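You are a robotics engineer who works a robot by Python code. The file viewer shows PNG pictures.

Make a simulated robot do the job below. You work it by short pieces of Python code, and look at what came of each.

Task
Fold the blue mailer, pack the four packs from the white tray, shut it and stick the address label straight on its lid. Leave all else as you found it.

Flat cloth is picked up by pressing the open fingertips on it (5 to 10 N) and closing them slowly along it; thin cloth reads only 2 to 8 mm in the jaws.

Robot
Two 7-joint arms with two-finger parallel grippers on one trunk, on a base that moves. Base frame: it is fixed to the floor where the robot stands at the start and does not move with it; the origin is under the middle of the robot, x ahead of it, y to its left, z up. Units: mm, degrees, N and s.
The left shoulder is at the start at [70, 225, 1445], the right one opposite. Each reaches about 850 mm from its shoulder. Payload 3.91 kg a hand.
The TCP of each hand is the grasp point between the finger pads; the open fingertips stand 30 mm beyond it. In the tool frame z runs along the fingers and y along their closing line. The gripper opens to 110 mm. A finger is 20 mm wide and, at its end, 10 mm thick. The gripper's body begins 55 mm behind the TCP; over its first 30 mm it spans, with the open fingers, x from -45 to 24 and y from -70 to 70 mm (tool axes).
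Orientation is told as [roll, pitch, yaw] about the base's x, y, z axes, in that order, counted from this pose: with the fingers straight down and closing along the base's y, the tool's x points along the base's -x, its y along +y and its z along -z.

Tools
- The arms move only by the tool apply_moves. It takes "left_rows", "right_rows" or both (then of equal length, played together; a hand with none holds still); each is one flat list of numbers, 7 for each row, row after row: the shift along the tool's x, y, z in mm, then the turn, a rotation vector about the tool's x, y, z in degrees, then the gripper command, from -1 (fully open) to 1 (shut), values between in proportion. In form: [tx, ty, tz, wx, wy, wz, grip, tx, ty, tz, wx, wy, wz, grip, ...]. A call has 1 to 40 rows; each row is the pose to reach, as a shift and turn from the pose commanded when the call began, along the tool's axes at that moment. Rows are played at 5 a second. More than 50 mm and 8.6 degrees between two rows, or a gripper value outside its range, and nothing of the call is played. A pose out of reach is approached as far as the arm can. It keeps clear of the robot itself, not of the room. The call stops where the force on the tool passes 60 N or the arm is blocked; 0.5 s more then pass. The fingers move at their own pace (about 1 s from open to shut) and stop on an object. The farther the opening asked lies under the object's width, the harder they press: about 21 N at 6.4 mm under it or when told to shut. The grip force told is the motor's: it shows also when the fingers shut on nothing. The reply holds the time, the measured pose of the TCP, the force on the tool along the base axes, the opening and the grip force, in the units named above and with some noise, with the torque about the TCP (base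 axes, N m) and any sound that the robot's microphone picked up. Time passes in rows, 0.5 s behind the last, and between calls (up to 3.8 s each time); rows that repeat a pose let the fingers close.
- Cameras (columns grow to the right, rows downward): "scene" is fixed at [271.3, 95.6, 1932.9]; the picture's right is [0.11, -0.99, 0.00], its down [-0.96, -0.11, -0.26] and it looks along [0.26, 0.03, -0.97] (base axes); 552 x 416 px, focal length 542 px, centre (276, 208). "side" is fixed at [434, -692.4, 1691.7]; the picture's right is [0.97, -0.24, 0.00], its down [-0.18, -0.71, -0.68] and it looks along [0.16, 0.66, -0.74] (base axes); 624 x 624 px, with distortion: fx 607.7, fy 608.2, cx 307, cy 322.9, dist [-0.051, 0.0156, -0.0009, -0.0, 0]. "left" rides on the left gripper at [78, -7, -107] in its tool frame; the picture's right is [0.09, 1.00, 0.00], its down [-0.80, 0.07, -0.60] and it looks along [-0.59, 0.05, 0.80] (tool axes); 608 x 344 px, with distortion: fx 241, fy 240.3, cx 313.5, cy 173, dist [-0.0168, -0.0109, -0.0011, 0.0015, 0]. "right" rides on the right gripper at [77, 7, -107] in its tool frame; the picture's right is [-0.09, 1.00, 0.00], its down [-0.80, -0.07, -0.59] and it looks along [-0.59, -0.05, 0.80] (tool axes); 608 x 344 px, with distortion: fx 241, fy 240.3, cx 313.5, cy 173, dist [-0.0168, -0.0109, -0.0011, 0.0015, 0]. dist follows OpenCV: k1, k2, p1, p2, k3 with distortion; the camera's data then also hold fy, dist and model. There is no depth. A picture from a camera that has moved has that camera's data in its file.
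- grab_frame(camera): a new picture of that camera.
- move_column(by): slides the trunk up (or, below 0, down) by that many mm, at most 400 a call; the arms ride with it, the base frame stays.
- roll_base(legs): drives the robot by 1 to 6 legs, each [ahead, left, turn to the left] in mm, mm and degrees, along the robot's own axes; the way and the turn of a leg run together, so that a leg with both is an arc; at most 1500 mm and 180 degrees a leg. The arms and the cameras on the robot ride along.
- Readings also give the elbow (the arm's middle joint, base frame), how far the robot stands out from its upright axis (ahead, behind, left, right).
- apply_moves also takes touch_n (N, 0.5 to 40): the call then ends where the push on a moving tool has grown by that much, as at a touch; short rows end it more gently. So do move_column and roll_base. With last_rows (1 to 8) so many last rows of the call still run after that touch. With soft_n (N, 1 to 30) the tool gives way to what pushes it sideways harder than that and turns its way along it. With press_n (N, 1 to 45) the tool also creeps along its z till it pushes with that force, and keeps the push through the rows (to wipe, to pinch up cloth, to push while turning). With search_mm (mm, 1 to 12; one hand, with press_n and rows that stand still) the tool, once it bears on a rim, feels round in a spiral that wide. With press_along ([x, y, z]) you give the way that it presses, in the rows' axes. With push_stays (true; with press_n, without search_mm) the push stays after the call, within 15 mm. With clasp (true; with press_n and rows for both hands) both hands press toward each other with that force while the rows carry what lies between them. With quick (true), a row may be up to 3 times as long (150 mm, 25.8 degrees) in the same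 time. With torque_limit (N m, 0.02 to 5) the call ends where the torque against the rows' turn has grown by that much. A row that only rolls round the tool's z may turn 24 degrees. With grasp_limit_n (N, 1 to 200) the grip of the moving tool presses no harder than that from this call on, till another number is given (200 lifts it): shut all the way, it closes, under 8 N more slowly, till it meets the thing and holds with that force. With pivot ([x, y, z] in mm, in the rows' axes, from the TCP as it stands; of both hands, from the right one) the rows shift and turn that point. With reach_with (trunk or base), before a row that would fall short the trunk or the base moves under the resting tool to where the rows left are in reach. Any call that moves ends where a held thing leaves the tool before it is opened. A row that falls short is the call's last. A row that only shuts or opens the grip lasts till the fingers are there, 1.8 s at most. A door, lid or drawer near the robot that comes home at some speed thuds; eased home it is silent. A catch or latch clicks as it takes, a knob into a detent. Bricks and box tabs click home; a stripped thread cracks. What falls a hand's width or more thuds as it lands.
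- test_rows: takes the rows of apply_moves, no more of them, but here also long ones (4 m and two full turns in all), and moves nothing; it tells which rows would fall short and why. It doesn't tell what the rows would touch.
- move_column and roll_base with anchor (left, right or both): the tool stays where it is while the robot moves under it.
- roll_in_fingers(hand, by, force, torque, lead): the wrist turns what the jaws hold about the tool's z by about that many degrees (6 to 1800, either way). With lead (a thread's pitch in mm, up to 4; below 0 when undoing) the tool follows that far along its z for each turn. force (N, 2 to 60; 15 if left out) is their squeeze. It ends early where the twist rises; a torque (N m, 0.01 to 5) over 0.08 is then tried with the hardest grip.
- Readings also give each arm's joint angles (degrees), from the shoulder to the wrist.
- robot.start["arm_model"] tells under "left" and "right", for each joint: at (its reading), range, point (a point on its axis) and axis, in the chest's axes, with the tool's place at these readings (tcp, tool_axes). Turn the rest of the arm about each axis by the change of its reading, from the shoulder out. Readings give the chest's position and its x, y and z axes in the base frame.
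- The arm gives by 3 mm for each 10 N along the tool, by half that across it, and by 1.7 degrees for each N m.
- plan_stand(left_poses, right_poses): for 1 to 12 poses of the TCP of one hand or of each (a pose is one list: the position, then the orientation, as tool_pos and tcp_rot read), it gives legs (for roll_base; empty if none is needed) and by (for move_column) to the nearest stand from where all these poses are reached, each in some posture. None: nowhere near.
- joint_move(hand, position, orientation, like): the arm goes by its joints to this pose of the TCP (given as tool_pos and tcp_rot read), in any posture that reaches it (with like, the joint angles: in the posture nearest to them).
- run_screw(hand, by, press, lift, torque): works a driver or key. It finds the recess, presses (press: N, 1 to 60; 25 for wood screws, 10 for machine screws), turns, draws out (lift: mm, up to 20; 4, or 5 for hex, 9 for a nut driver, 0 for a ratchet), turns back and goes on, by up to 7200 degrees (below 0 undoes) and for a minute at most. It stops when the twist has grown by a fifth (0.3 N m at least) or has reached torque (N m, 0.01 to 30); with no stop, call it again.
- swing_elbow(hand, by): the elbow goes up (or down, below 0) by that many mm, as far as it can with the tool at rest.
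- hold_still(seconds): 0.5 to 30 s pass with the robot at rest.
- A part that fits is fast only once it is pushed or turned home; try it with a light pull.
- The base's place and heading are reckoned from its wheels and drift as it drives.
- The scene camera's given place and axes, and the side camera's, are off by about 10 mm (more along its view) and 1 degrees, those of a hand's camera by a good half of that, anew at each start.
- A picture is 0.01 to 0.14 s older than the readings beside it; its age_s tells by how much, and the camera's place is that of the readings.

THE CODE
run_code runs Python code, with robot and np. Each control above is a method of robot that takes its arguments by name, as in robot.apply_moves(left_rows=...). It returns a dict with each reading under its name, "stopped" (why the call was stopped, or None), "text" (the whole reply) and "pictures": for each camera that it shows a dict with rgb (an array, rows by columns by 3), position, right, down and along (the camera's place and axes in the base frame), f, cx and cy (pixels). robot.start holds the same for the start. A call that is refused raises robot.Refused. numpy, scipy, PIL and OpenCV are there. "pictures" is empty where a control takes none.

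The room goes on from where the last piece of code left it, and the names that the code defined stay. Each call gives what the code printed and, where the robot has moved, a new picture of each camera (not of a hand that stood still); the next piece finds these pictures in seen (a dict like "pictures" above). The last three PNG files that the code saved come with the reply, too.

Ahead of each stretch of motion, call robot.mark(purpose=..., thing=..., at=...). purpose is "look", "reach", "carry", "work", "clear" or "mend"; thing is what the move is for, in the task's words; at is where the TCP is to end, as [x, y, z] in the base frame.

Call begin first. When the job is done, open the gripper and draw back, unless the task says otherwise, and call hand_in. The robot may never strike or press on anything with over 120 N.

Request:
begin()

```text
The code runs in /workdir/runs/start0.
time: 0.0
left_tool_pos: [536.7, 296.8, 1008.6]
left_tcp_rot: [0.0, 0.1, 0.0]
left_force: [-0.1, 0.2, 0.5]
left_wrist_torque: [0.04, -0.01, -0.01]
left_opening: 109.7
left_grip_force: 0.0
left_joint angles: [18.9, 5.1, -0.1, 79.0, 32.2, -99.2, -33.4]
left_elbow: [185.3, 249.6, 1169.7]
right_tool_pos: [436.9, -558.7, 984.1]
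right_tcp_rot: [0.0, 0.1, 0.1]
right_force: [0.1, 0.8, -0.4]
right_wrist_torque: [0.02, -0.01, 0.0]
right_opening: 110.0
right_grip_force: 0.0
right_joint angles: [16.7, 14.6, 40.5, 71.4, -1.0, -93.3, -41.5]
right_elbow: [166.9, -309.3, 1175.0]
trunk travel left (down, up): [-940.0, 0.0]
robot x, y, heading: [3.9, 3.4, 0.1]
stands out: [588.0, 265.0, 367.0, 627.0]
chest position: [5.2, -1.9, 1445.9]
chest axes: [[1.0, 0.0, -0.0037], [0.0, 1.0, 0.0009], [0.0037, -0.0009, 1.0]]
at 0 s; pictures: scene, right, left, side
```

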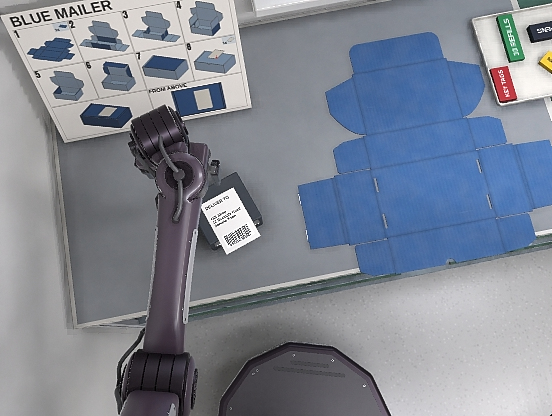

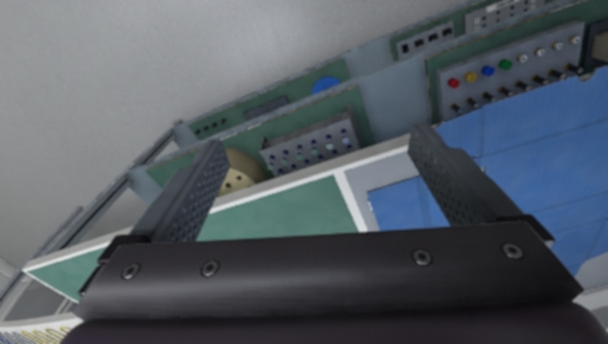

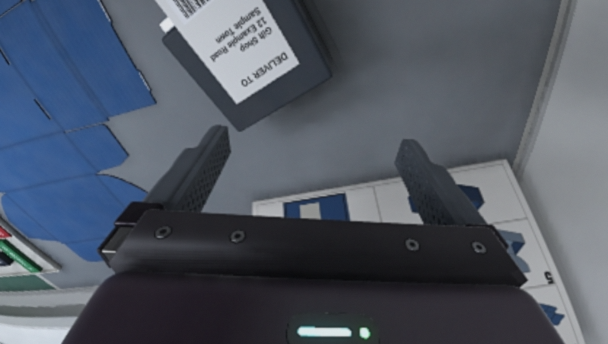

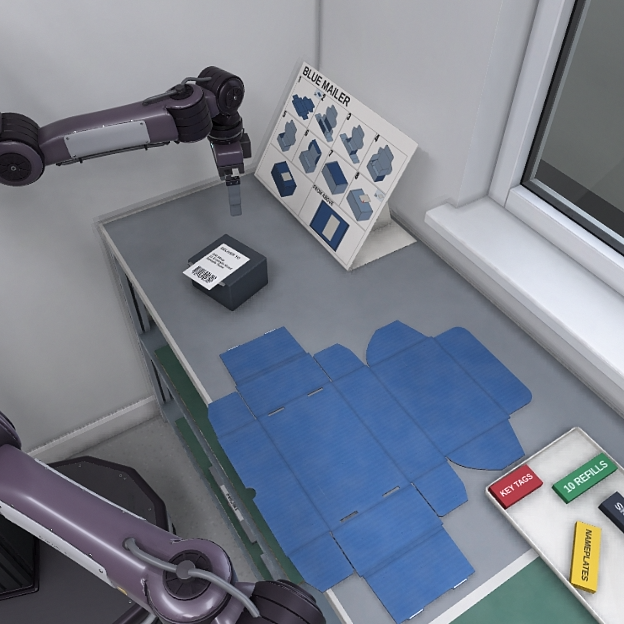

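```python
import numpy as np, cv2
from PIL import Image
print(robot.start.keys())
P=robot.start['pictures']
for k,v in P.items():
    print(k,{a:b for a,b in v.items() if a!='rgb'})
def crop(img,box,s,name):
    x0,y0,x1,y1=box
    im=Image.fromarray(img[y0:y1,x0:x1]).resize((int((x1-x0)*s),int((y1-y0)*s)),Image.LANCZOS); im.save(name)
crop(P['scene']['rgb'],(0,0,270,150),5,'a.png')
crop(P['side']['rgb'],(240,50,430,280),5,'b.png')
crop(P['scene']['rgb'],(276,0,552,300),4,'c.png')
print(robot.start['arm_model'])
```

```text
dict_keys(['stopped', 'text', 'time', 'left_tool_pos', 'left_tcp_rot', 'left_force', 'left_wrist_torque', 'left_opening', 'left_grip_force', 'left_joint angles', 'left_elbow', 'right_tool_pos', 'right_tcp_rot', 'right_force', 'right_wrist_torque', 'right_opening', 'right_grip_force', 'right_joint angles', 'right_elbow', 'trunk travel left (down, up)', 'robot x, y, heading', 'stands out', 'chest position', 'chest axes', 'pictures', 'arm_model'])
scene {'position': array([ 271.3,   95.6, 1932.9]), 'right': array([ 0.1118, -0.9937,  0.    ]), 'down': array([-0.9595, -0.1079, -0.2603]), 'along': array([ 0.2587,  0.0291, -0.9655]), 'f': 542.0, 'cx': 276.0, 'cy': 208.0, 'age_s': 0.05}
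right {'position': array([ 359.2, -549.9, 1090.6]), 'right': array([0.0892, 0.996 , 0.0013]), 'down': array([ 0.8019, -0.0726,  0.593 ]), 'along': array([ 0.5908, -0.0519, -0.8052]), 'f': 241.0, 'cx': 313.5, 'cy': 173.0, 'fy': 240.3, 'dist': array([-0.0168, -0.0109, -0.0011,  0.0015,  0.    ]), 'model': 'radial', 'age_s': 0.024}
left {'position': array([ 460.3,  290.9, 1115.3]), 'right': array([-0.0877,  0.9961,  0.0024]), 'down': array([0.8026, 0.0693, 0.5925]), 'along': array([ 0.5901,  0.0539, -0.8056]), 'f': 241.0, 'cx': 313.5, 'cy': 173.0, 'fy': 240.3, 'dist': array([-0.0168, -0.0109, -0.0011,  0.0015,  0.    ]), 'model': 'radial', 'age_s': 0.033}
side {'position': array([ 434. , -692.4, 1691.7]), 'right': array([ 0.9704, -0.2415,  0.    ]), 'down': array([-0.1777, -0.7141, -0.6771]), 'along': array([ 0.1635,  0.6571, -0.7359]), 'f': 607.7, 'cx': 307.0, 'cy': 322.9, 'fy': 608.2, 'dist': array([-0.051 ,  0.0156, -0.0009, -0.    ,  0.    ]), 'model': 'radial', 'age_s': 0.042}
{'left': {'at': [18.86, 5.07, -0.14, 79.0, 32.18, -99.15, -33.36], 'range': [[-66.0, 170.0], [-23.0, 147.0], [-147.0, 147.0], [2.0, 144.0], [-84.0, 84.0], [-115.0, 115.0], [-172.0, 172.0]], 'point': [[64.7, 156.3, 0.3], [64.7, 226.3, 0.2], [94.0, 234.2, -84.5], [181.2, 252.6, -275.7], [466.1, 258.5, -255.3], [527.9, 299.2, -243.0], [528.2, 299.1, -298.0]], 'axis': [[0.0, -1.0, 0.0009], [0.9451, 0.0003, 0.3267], [-0.3254, -0.0876, 0.9415], [0.0266, -0.9962, -0.0835], [-0.1391, -0.0864, 0.9865], [0.5498, -0.8353, 0.0044], [-0.0064, 0.0011, 1.0]], 'slides': [False, False, False, False, False, False, False], 'tcp': [529.1, 299.0, -433.0], 'tool_axes': [[-1.0, 0.0001, -0.0064], [0.0001, 1.0, -0.0011], [0.0064, -0.0011, -1.0]]}, 'right': {'at': [16.65, 14.57, 40.48, 71.43, -1.04, -93.3, -41.55], 'range':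 [[-66.0, 170.0], [-23.0, 147.0], [-147.0, 147.0], [2.0, 144.0], [-84.0, 84.0], [-115.0, 115.0], [-172.0, 172.0]], 'point': [[64.7, -153.7, 0.6], [64.7, -223.7, 0.6], [89.9, -246.4, -82.7], [162.5, -312.0, -269.6], [372.8, -505.3, -271.6], [428.8, -555.0, -266.9], [429.2, -555.1, -321.9]], 'axis': [[0.0, -1.0, 0.0009], [-0.957, -0.0003, -0.2901], [0.2807, -0.2525, -0.926], [-0.6768, -0.7362, -0.0044], [0.0494, -0.0394, -0.998], [-0.6633, -0.7483, -0.0033], [0.0063, -0.0012, -1.0]], 'slides': [False, False, False, False, False, False, False], 'tcp': [430.0, -555.2, -456.9], 'tool_axes': [[-1.0, 0.0001, -0.0063], [0.0001, 1.0, -0.0012], [0.0063, -0.0012, -1.0]]}}
at 0 s; pictures: a.png, b.png, c.png
```

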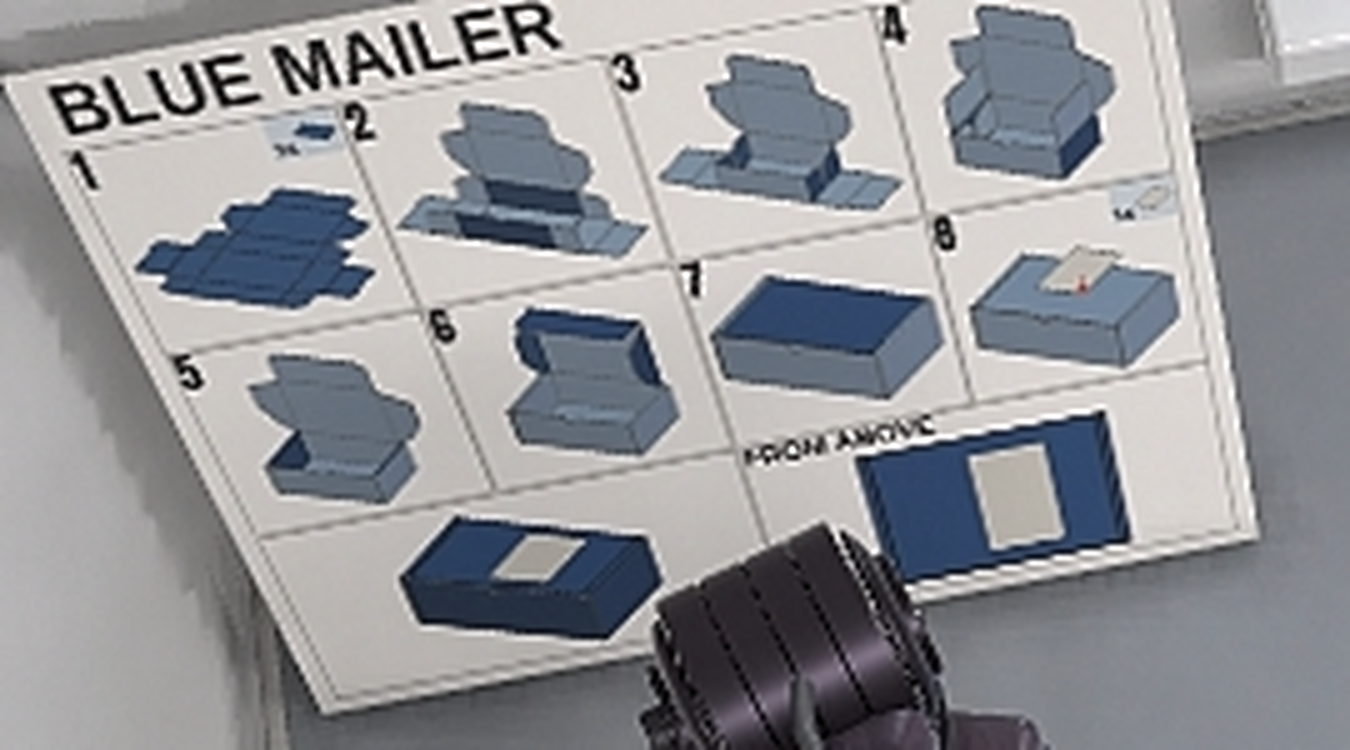

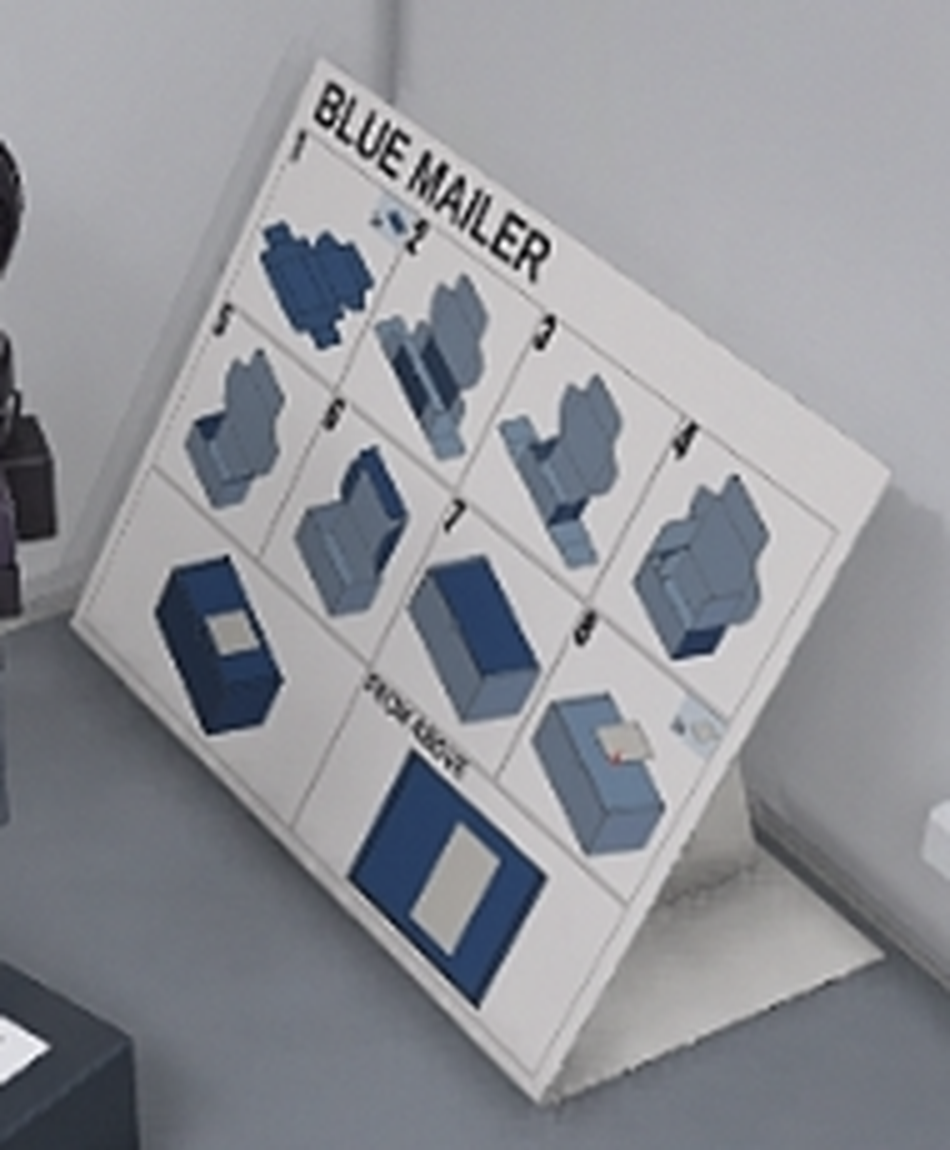

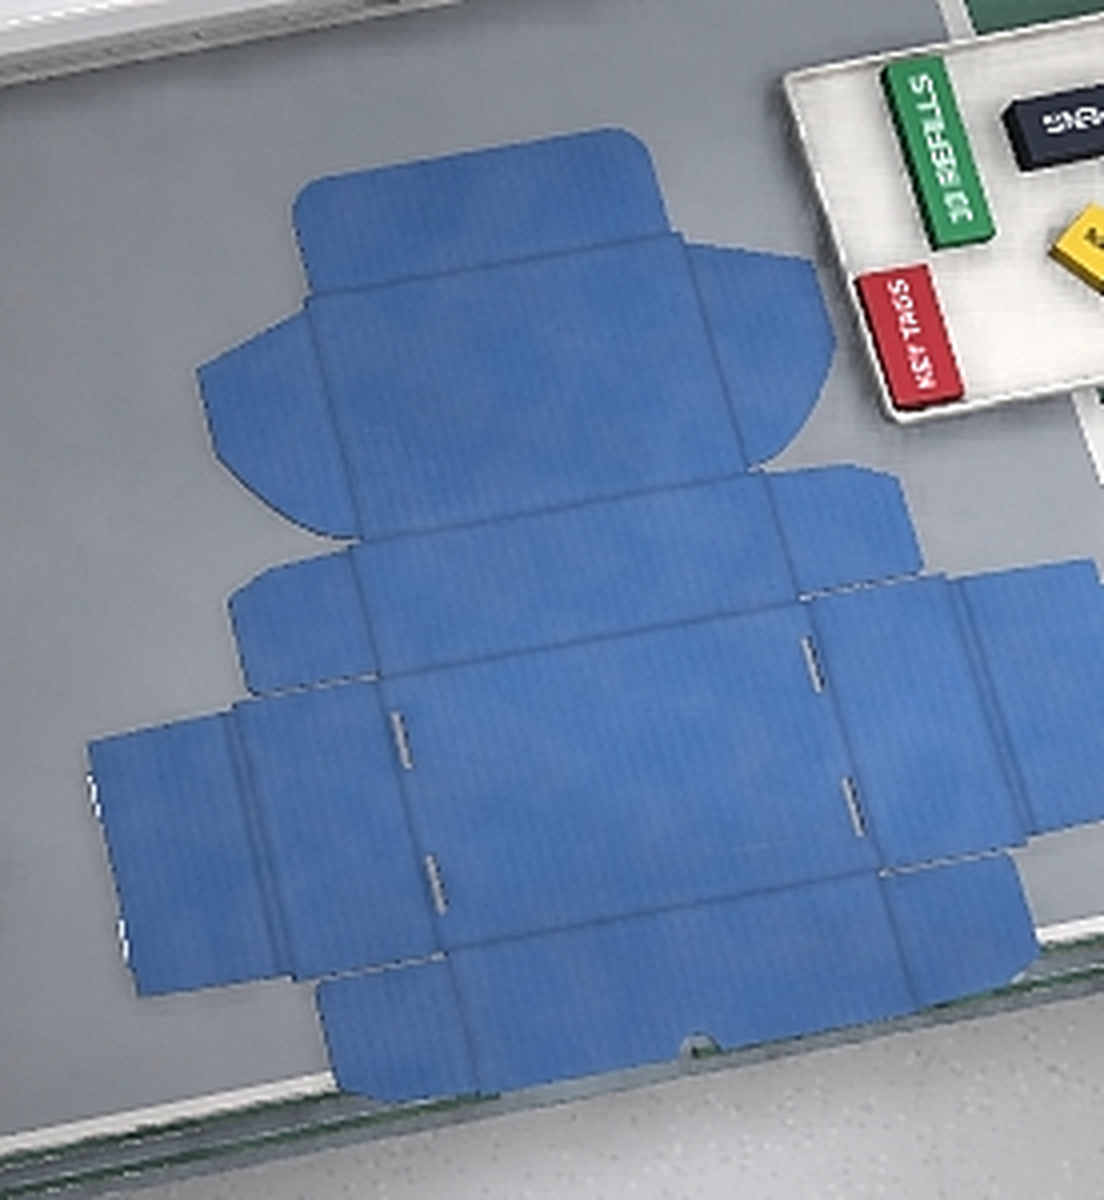

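```python
def avg(cam,n=6):
    ims=[]
    for i in range(n):
        r=robot.grab_frame(camera=cam); p=r['pictures'][cam]; ims.append(p['rgb'].astype(np.float32))
    p=dict(p); p['rgb']=np.clip(np.mean(ims,0)+0.5,0,255).astype(np.uint8); return p
S0={c:avg(c) for c in ['scene','side','left','right']}
def grid(p,box,s,name,step=10,pts=None):
    x0,y0,x1,y1=box
    im=cv2.resize(p['rgb'][y0:y1,x0:x1],None,fx=s,fy=s,interpolation=cv2.INTER_CUBIC)
    im=np.ascontiguousarray(im)
    for x in range((x0//step+1)*step,x1,step):
        X=int((x-x0+0.5)*s); cv2.line(im,(X,0),(X,8),(255,255,0),1)
        if x%(2*step)==0: cv2.putText(im,str(x),(X-12,20),cv2.FONT_HERSHEY_SIMPLEX,0.4,(255,255,0),1)
    for y in range((y0//step+1)*step,y1,step):
        Y=int((y-y0+0.5)*s); cv2.line(im,(0,Y),(8,Y),(255,255,0),1)
        if y%(2*step)==0: cv2.putText(im,str(y),(10,Y+4),cv2.FONT_HERSHEY_SIMPLEX,0.4,(255,255,0),1)
    if pts is not None:
        for q in pts:
            cv2.circle(im,(int((q[0]-x0+0.5)*s),int((q[1]-y0+0.5)*s)),3,(255,0,0),1)
    Image.fromarray(im).save(name)
grid(S0['side'],(190,300,624,624),3,'a.png')
grid(S0['scene'],(280,10,552,290),4,'b.png')
grid(S0['side'],(170,220,290,320),8,'c.png')
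```

```text
at 0 s; pictures: a.png, b.png, c.png
```

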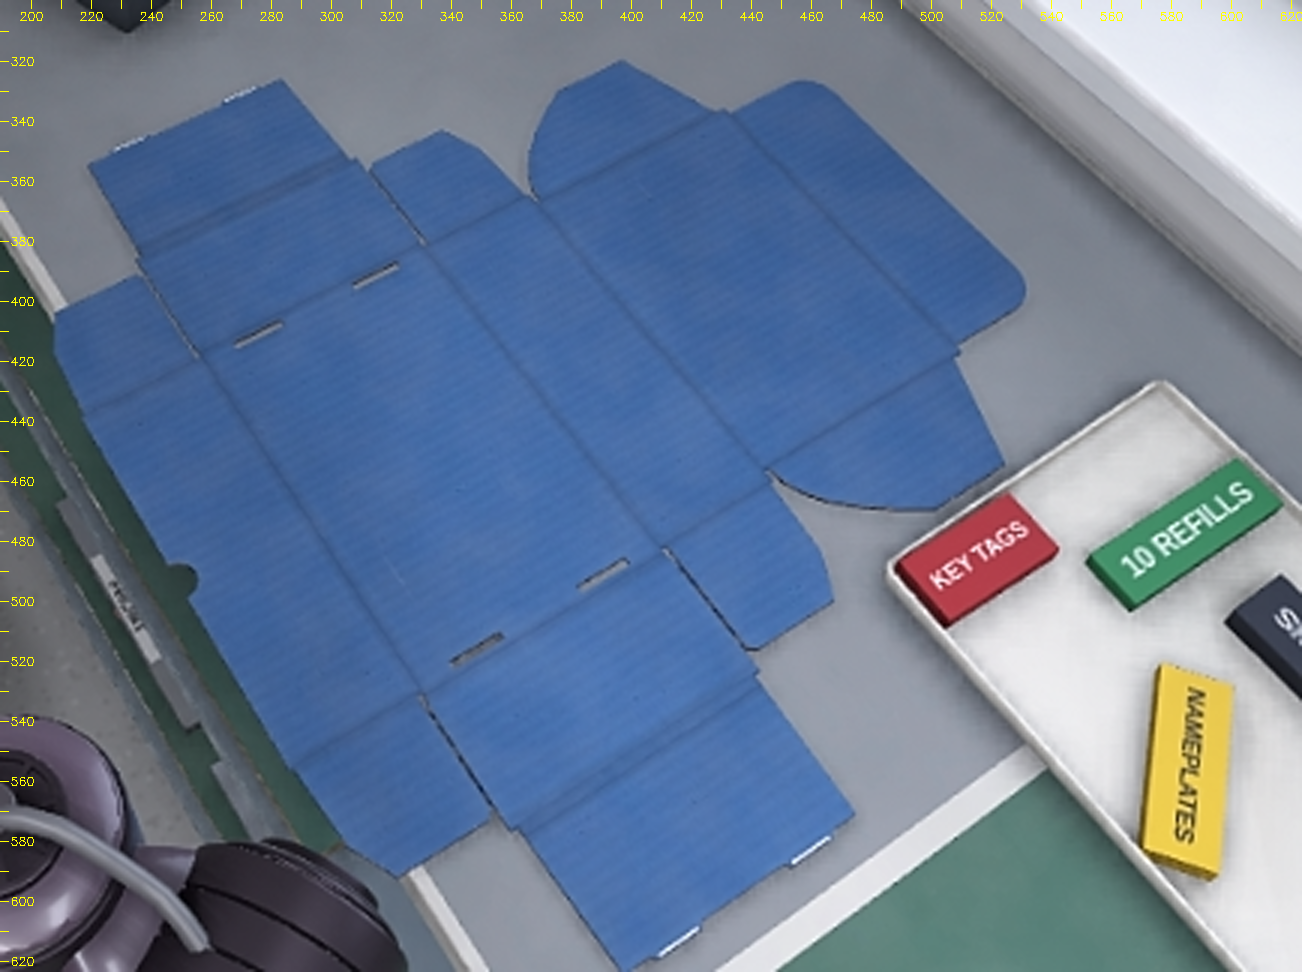

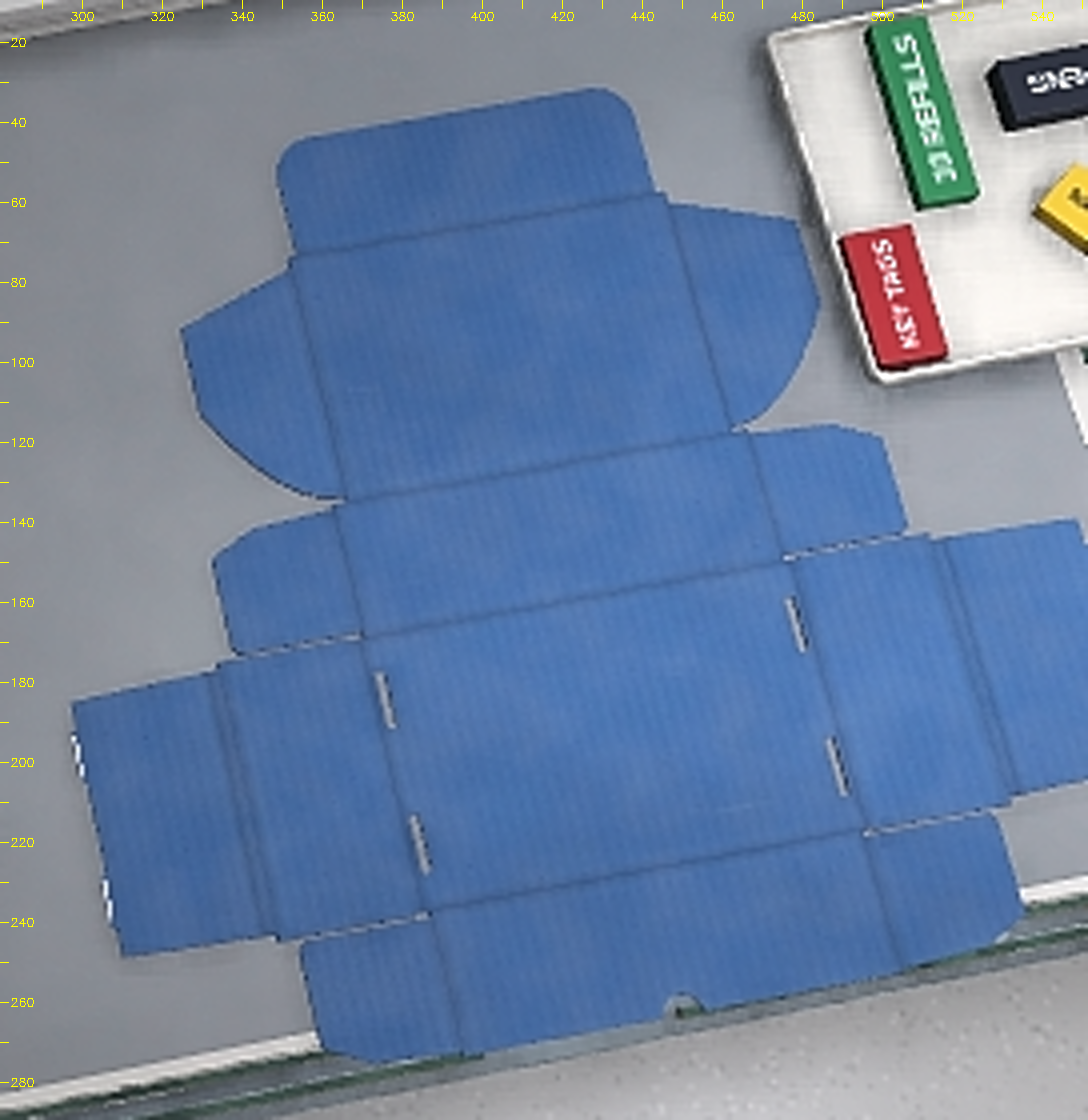

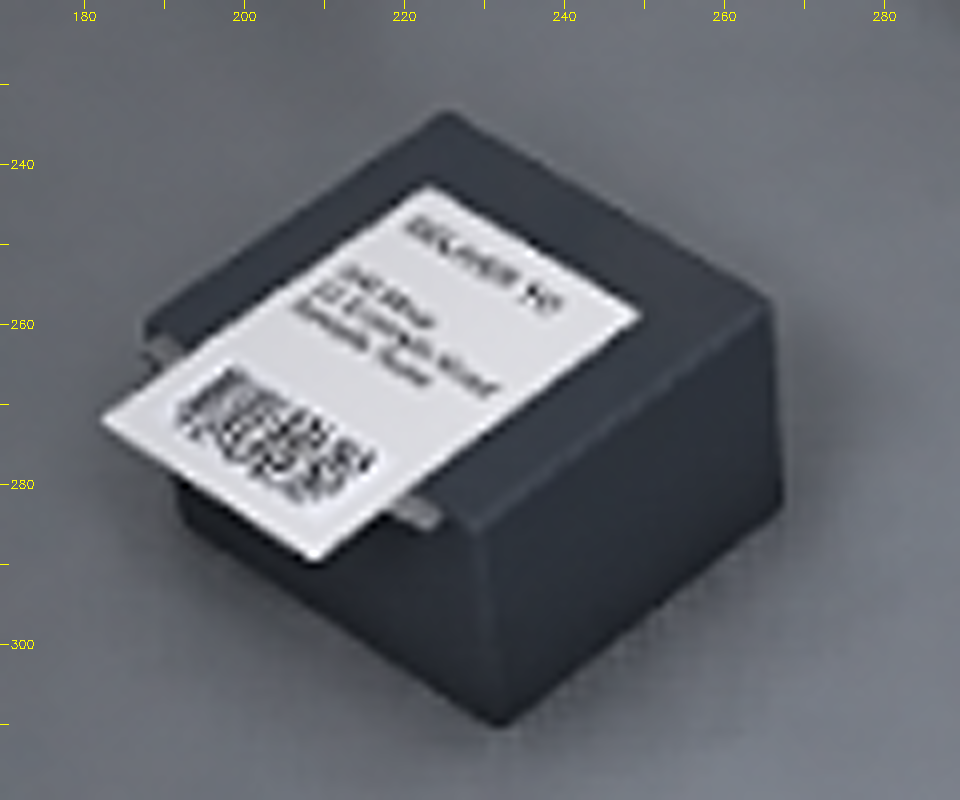

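```python
from scipy.spatial.transform import Rotation as Rot
from scipy.optimize import least_squares
def Kd(p):
    K=np.array([[p['f'],0,p['cx']],[0,p.get('fy',p['f']),p['cy']],[0,0,1.]]); d=np.array(p.get('dist',np.zeros(5)),float); return K,d
def camR(p): return np.array([p['right'],p['down'],p['along']],float)
def ray(p,uv):
    K,d=Kd(p); n=cv2.undistortPointsIter(np.array(uv,float).reshape(1,1,2),K,d,None,None,(cv2.TERM_CRITERIA_COUNT,50,0)).ravel()
    v=camR(p).T@np.array([n[0],n[1],1]); return np.array(p['position'],float),v/np.linalg.norm(v)
def proj(p,X):
    X=np.array(X,float).reshape(-1,3); K,d=Kd(p); c=(X-p['position'])@camR(p).T
    return cv2.projectPoints(c,np.zeros(3),np.zeros(3),K,d)[0].reshape(-1,2)
def onz(p,uv,z):
    o,v=ray(p,uv); return o+v*(z-o[2])/v[2]
def tri(*obs):
    A=np.zeros((3,3));b=np.zeros(3);rs=[ray(p,uv) for p,uv in obs]
    for o,v in rs:
        M=np.eye(3)-np.outer(v,v);A+=M;b+=M@o
    X=np.linalg.solve(A,b); e=[np.linalg.norm(np.cross(X-o,v)) for o,v in rs]; return X,e
def up(q,x0,y0,s): return (q[0]/s+x0-0.5,q[1]/s+y0-0.5)
C={'Lin_far':((72,703),(282,79)),'Lin_near':((122,957),(88,165)),'BL':((362,637),(427,245)),'FL':((428,913),(200,355)),'BR':((790,560),(665,548)),'FR':((868,830),(422,696)),
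'dustL':((180,329),(622,60)),'dustR':((797,219),(1004,464)),'Rin_far':((1078,519),(854,816)),'sLB':((385,700),(376,275)),'sLF':((420,844),(259,334)),'sRB':((796,624),(603,574)),'sRF':((838,766),(477,649)),
'lidFR':((666,192),(961,352)),'lidFL':((290,260),(724,109))}
np.set_printoptions(precision=1,suppress=True,linewidth=150)
for k,(a,b) in C.items():
    X,e=tri((S0['scene'],up(a,280,10,4)),(S0['side'],up(b,190,300,3))); print(k,X,np.array(e))
grid(S0['left'],(0,0,360,220),3.5,'a.png')
grid(S0['right'],(330,40,608,260),4,'b.png')
grid(S0['scene'],(180,160,280,270),8,'c.png')
```

```text
Lin_far [599.5  85.8 833.7] [20.4 20.4]
Lin_near [468.   45.6 830.9] [19.8 19.8]
BL [654.1 -63.8 832.5] [20.2 20.2]
FL [ 508.6 -108.9  832.6] [19.6 19.6]
BR [ 720.4 -287.3  838.5] [20.7 20.7]
FR [ 576.9 -332.8  835.8] [20.1 20.1]
dustL [818.3  49.5 835.9] [22.5 22.5]
dustR [ 919.3 -285.   840. ] [24.5 24.5]
Rin_far [ 759.4 -440.4  839. ] [22.1 22.1]
sLB [619.5 -78.5 833.5] [20.6 20.6]
sLF [ 544.3 -102.4  832.4] [20. 20.]
sRB [ 685.1 -292.3  836.3] [20.8 20.8]
sRF [ 609.7 -316.2  836.5] [19.9 19.9]
lidFR [ 929.7 -212.4  838.5] [23.8 23.8]
lidFL [866.3  -7.1 837.3] [22.5 22.5]
at 0 s; pictures: a.png, b.png, c.png
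```

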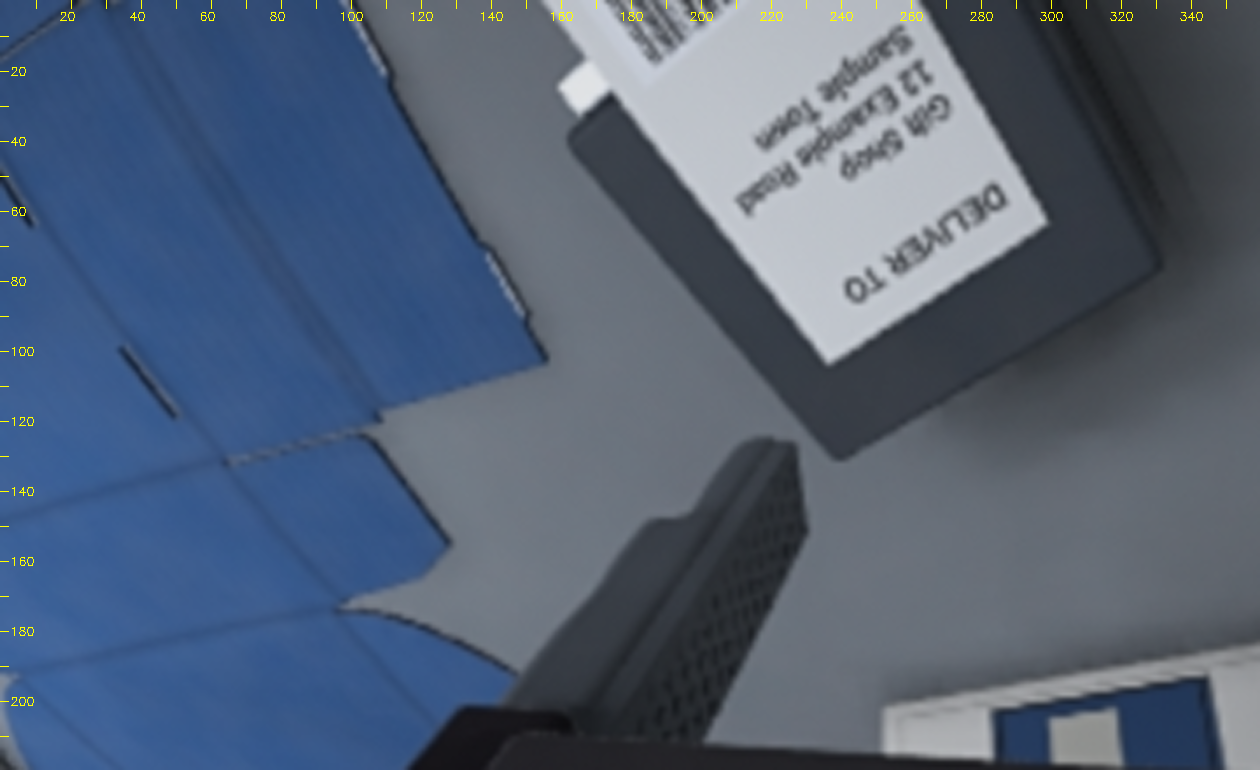

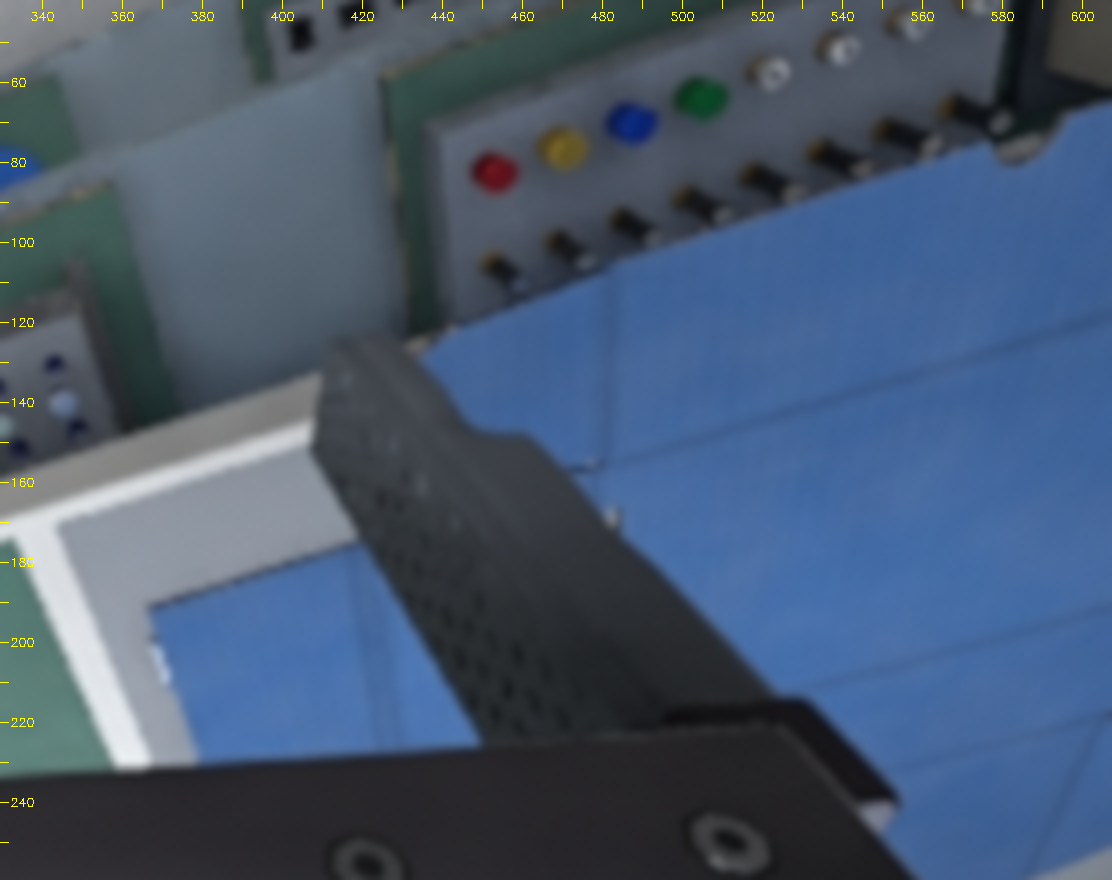

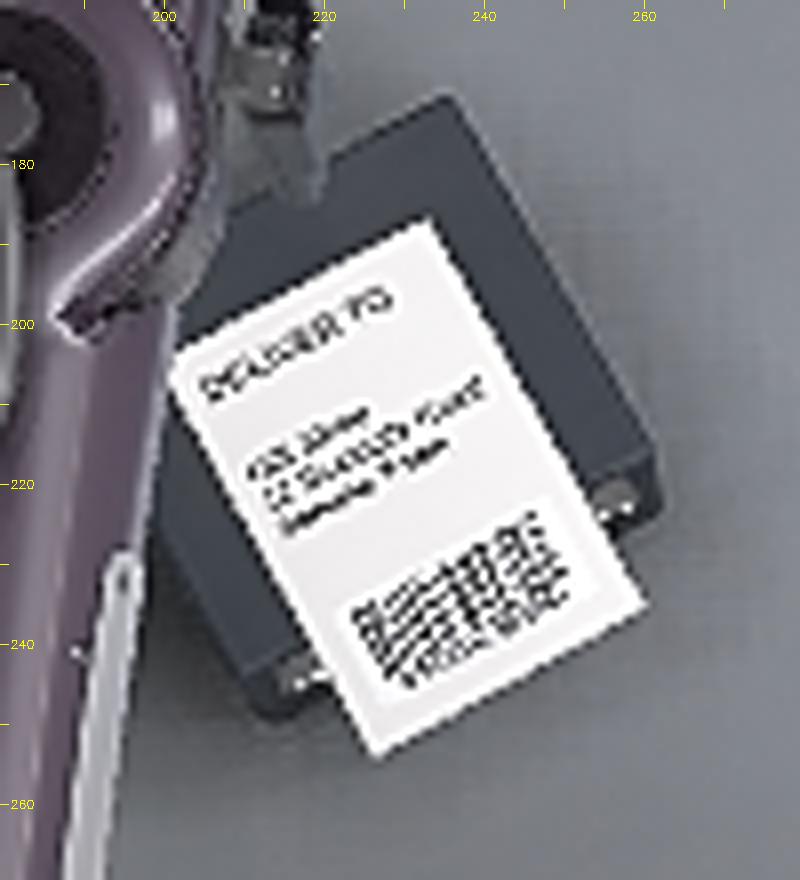

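```python
OBS=[]  # (cam, pic, uv, id)
def add(cam,pic,d,x0=0,y0=0,s=1):
    for k,q in d.items(): OBS.append((cam,pic,np.array(up(q,x0,y0,s)) if s!=1 else np.array(q,float),k))
add('scene',S0['scene'],{k:v[0] for k,v in C.items()},280,10,4)
add('side',S0['side'],{k:v[1] for k,v in C.items()},190,300,3)
add('scene',S0['scene'],{'FwR':(903,968),'earBLn':(232,655),'earBLf':(212,560),'earBRn':(907,528),'earBRf':(882,437),'oLf':(218,661),'oLn':(277,941),'oRn':(1011,803),'oRf':(930,533)},280,10,4)
add('side',S0['side'],{'FwR':(293,770),'Rin_near':(624,973),'earBLf':(441,129),'earBRf':(833,600),'oLf':(357,158),'oLn':(136,258),'oRn':(512,832),'oRf':(760,671)},190,300,3)
OBS=[o for o in OBS if o[3] not in('earBLn','earBRn')]
add('left',S0['left'],{'Lin_far':(548,360),'BL':(228,463),'sLB':(149,382),'earBLf':(452,543),'oLf':(383,421),'labTR':(829,365),'labTL':(1048,222),'dTR':(840,461),'dTL':(1163,265),'dFR':(567,141)},0,0,3.5)
add('right',S0['right'],{'Rin_near':(148,606),'FR':(605,466),'FwR':(608,268)},330,40,4)
add('scene',S0['scene'],{'labTR':(428,218),'labBR':(647,603),'labBL':(375,757),'dTR':(449,92),'dFR':(655,443),'dFL':(243,678)},180,160,8)
add('side',S0['side'],{'labTL':(430,185),'labTR':(641,315),'labBR':(316,562),'labBL':(100,420),'dTL':(448,110),'dTR':(772,303),'dFR':(478,530),'dFL':(143,325)},170,220,8)
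CAMS=['scene','side','left','right']
def corr(p,c):
    q=dict(p); R=camR(p); q['position']=np.array(p['position'])+R.T@c[:3]
    R2=Rot.from_rotvec(np.radians(c[3:6])).as_matrix().T@R
    q['right'],q['down'],q['along']=R2; return q
def bundle(OBS,known={},z0=None,flat=lambda k: not(k.startswith('lab') or k.startswith('dT') or k.startswith('dF'))):
    ids=sorted({o[3] for o in OBS}-set(known)); X0=[]
    for k in ids:
        o=[o for o in OBS if o[3]==k][0]; X0.append(onz(o[1],o[2],835 if flat(k) else 900))
    x0=np.r_[np.zeros(24),835,np.ravel(X0)]
    def res(x):
        cc={c:x[6*i:6*i+6] for i,c in enumerate(CAMS)}; Pp=dict(zip(ids,x[25:].reshape(-1,3))); Pp.update(known); r=[];cache={}
        for cam,p,uv,k in OBS:
            if id(p) not in cache: cache[id(p)]=corr(p,cc[cam])
            r+=list((proj(cache[id(p)],Pp[k])[0]-uv)/0.5)
        for c in CAMS:
            s=np.array([8,8,14,.8,.8,.8])*(1 if c in('scene','side') else .5); r+=list(cc[c]/s)
        for k in ids:
            if flat(k): r.append((Pp[k][2]-x[24])/1.0)
        if z0 is not None: r.append((x[24]-z0)/0.5)
        return np.array(r)
    s=least_squares(res,x0,loss='soft_l1',f_scale=2); x=s.x
    return {c:x[6*i:6*i+6] for i,c in enumerate(CAMS)},dict(zip(ids,x[25:].reshape(-1,3))),x[24],s
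CC,PT,Z0,s=bundle(OBS)
np.set_printoptions(precision=2)
print(CC,Z0,s.cost)
u=PT['FR']-PT['FL']+PT['BR']-PT['BL'];u[2]=0;u/=np.linalg.norm(u);v=np.array([-u[1],u[0],0]);c0=(PT['FR']+PT['FL']+PT['BR']+PT['BL'])/4
print(c0,np.degrees(np.arctan2(v[1],v[0])))
for k,X in PT.items(): print(k,X,np.array([(X-c0)@u,(X-c0)@v,X[2]-Z0]))
```

```text
{'scene': array([-0.85,  0.9 , -2.43, -1.84, -0.27,  0.57]), 'side': array([ -2.64,  -2.75, -11.48,  -0.54,   0.52,   0.57]), 'left': array([-0.82, -1.21, -2.88, -0.18,  0.02,  0.14]), 'right': array([ 0.9 ,  1.12,  8.55, -0.18, -0.13, -0.36])} 803.9632729587111 16.650750530528025
[ 602.19 -199.83  804.21] 16.35009311311894
BL [643.65 -63.12 803.53] [-119.51   78.27   -0.44]
BR [ 710.29 -292.34  804.49] [119.2   77.69   0.53]
FL [ 493.39 -107.    804.16] [-119.7   -78.27    0.19]
FR [ 561.43 -336.87  804.65] [120.02 -77.69   0.69]
FwR [ 489.27 -357.3   803.52] [ 119.31 -152.69   -0.44]
Lin_far [588.77  90.71 804.06] [-282.57   68.91    0.09]
Lin_near [453.34  51.32 803.93] [-282.9   -72.13   -0.03]
Rin_far [ 748.91 -450.55  803.77] [281.88  70.21  -0.19]
Rin_near [ 614.41 -489.91  803.55] [281.79 -69.93  -0.41]
dFL [429.75 251.91 875.44] [-482.02  -38.3    71.48]
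dFR [499.27 157.37 874.85] [-371.73    1.79   70.88]
dTL [517.33 313.43 877.01] [-516.39   63.06   73.04]
dTR [585.4  219.51 875.  ] [-407.11  101.93   71.04]
dustL [812.9   50.41 803.78] [-180.81  272.63   -0.18]
dustR [ 914.   -293.06  804.12] [177.23 272.95   0.16]
earBLf [677.73  22.17 804.02] [-191.76  134.97    0.06]
earBRf [ 786.52 -342.86  803.89] [189.13 136.61  -0.08]
labBL [414.15 216.87 877.59] [-452.79  -63.13   73.62]
labBR [458.98 154.57 876.75] [-380.38  -37.66   72.79]
labTL [508.27 281.7  879.7 ] [-488.5    45.44   75.73]
labTR [552.18 220.27 878.46] [-417.19   70.27   74.5 ]
lidFL [861.8   -7.96 803.96] [-111.03  303.12   -0.01]
lidFR [ 924.84 -218.87  803.89] [109.09 304.25  -0.07]
oLf [620.04  14.07 803.45] [-200.23   77.34   -0.51]
oLn [469.98 -28.81 804.19] [-201.33  -78.73    0.23]
oRf [ 733.19 -369.44  803.96] [199.63  77.96  -0.01]
oRn [ 584.6  -413.92  803.48] [200.48 -77.14  -0.49]
sLB [607.69 -78.04 804.61] [-115.32   39.56    0.65]
sLF [ 530.05 -101.    803.94] [-115.14  -41.41   -0.03]
sRB [ 673.35 -297.22  804.  ] [113.48  40.86   0.03]
sRF [ 595.71 -320.57  804.24] [114.03 -40.21   0.28]
at 0 s; pictures: none, as the robot has not moved
```

```python
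def cp(cam,p): return corr(p,CC[cam])
def ortho(p,c0,u,v,z,ur,vr,s,name=None,step=20):
    us=np.arange(ur[0],ur[1],1/s); vs=np.arange(vr[1],vr[0],-1/s)
    U,V=np.meshgrid(us,vs); X=c0[None,None,:]+U[...,None]*u+V[...,None]*v; X[...,2]=z
    K,d=Kd(p); c=(X-p['position'])@camR(p).T; x=c[...,0]/c[...,2]; y=c[...,1]/c[...,2]; r2=x*x+y*y
    k=1+d[0]*r2+d[1]*r2*r2; xd=x*k+2*d[2]*x*y+d[3]*(r2+2*x*x); yd=y*k+d[2]*(r2+2*y*y)+2*d[3]*x*y
    mx=K[0,0]*xd+K[0,2]; my=K[1,1]*yd+K[1,2]; bad=(c[...,2]<=0)|(r2>3.5); mx[bad]=-9
    im=cv2.remap(p['rgb'],mx.astype(np.float32),my.astype(np.float32),cv2.INTER_CUBIC)
    if name:
        g=im.copy()
        for a in range(int(np.ceil(ur[0]/step))*step,int(ur[1]),step):
            X_=int((a-ur[0])*s); cv2.line(g,(X_,0),(X_,8),(255,255,0),1)
            if a%(2*step)==0: cv2.putText(g,str(a),(X_-12,20),cv2.FONT_HERSHEY_SIMPLEX,0.4,(255,255,0),1)
        for b in range(int(np.ceil(vr[0]/step))*step,int(vr[1]),step):
            Y_=int((vr[1]-b)*s); cv2.line(g,(0,Y_),(8,Y_),(255,255,0),1)
            if b%(2*step)==0: cv2.putText(g,str(b),(10,Y_+4),cv2.FONT_HERSHEY_SIMPLEX,0.4,(255,255,0),1)
        Image.fromarray(g).save(name)
    return im
ortho(cp('side',S0['side']),c0,u,v,Z0,(-320,320),(-180,400),2,'a.png')
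ortho(cp('scene',S0['scene']),c0,u,v,Z0,(-700,500),(-300,600),1,'b.png',step=50)
ortho(cp('side',S0['side']),c0,u,v,Z0+20,(150,450),(50,450),2.5,'c.png')
```

```text
at 0 s; pictures: a.png, b.png, c.png
```

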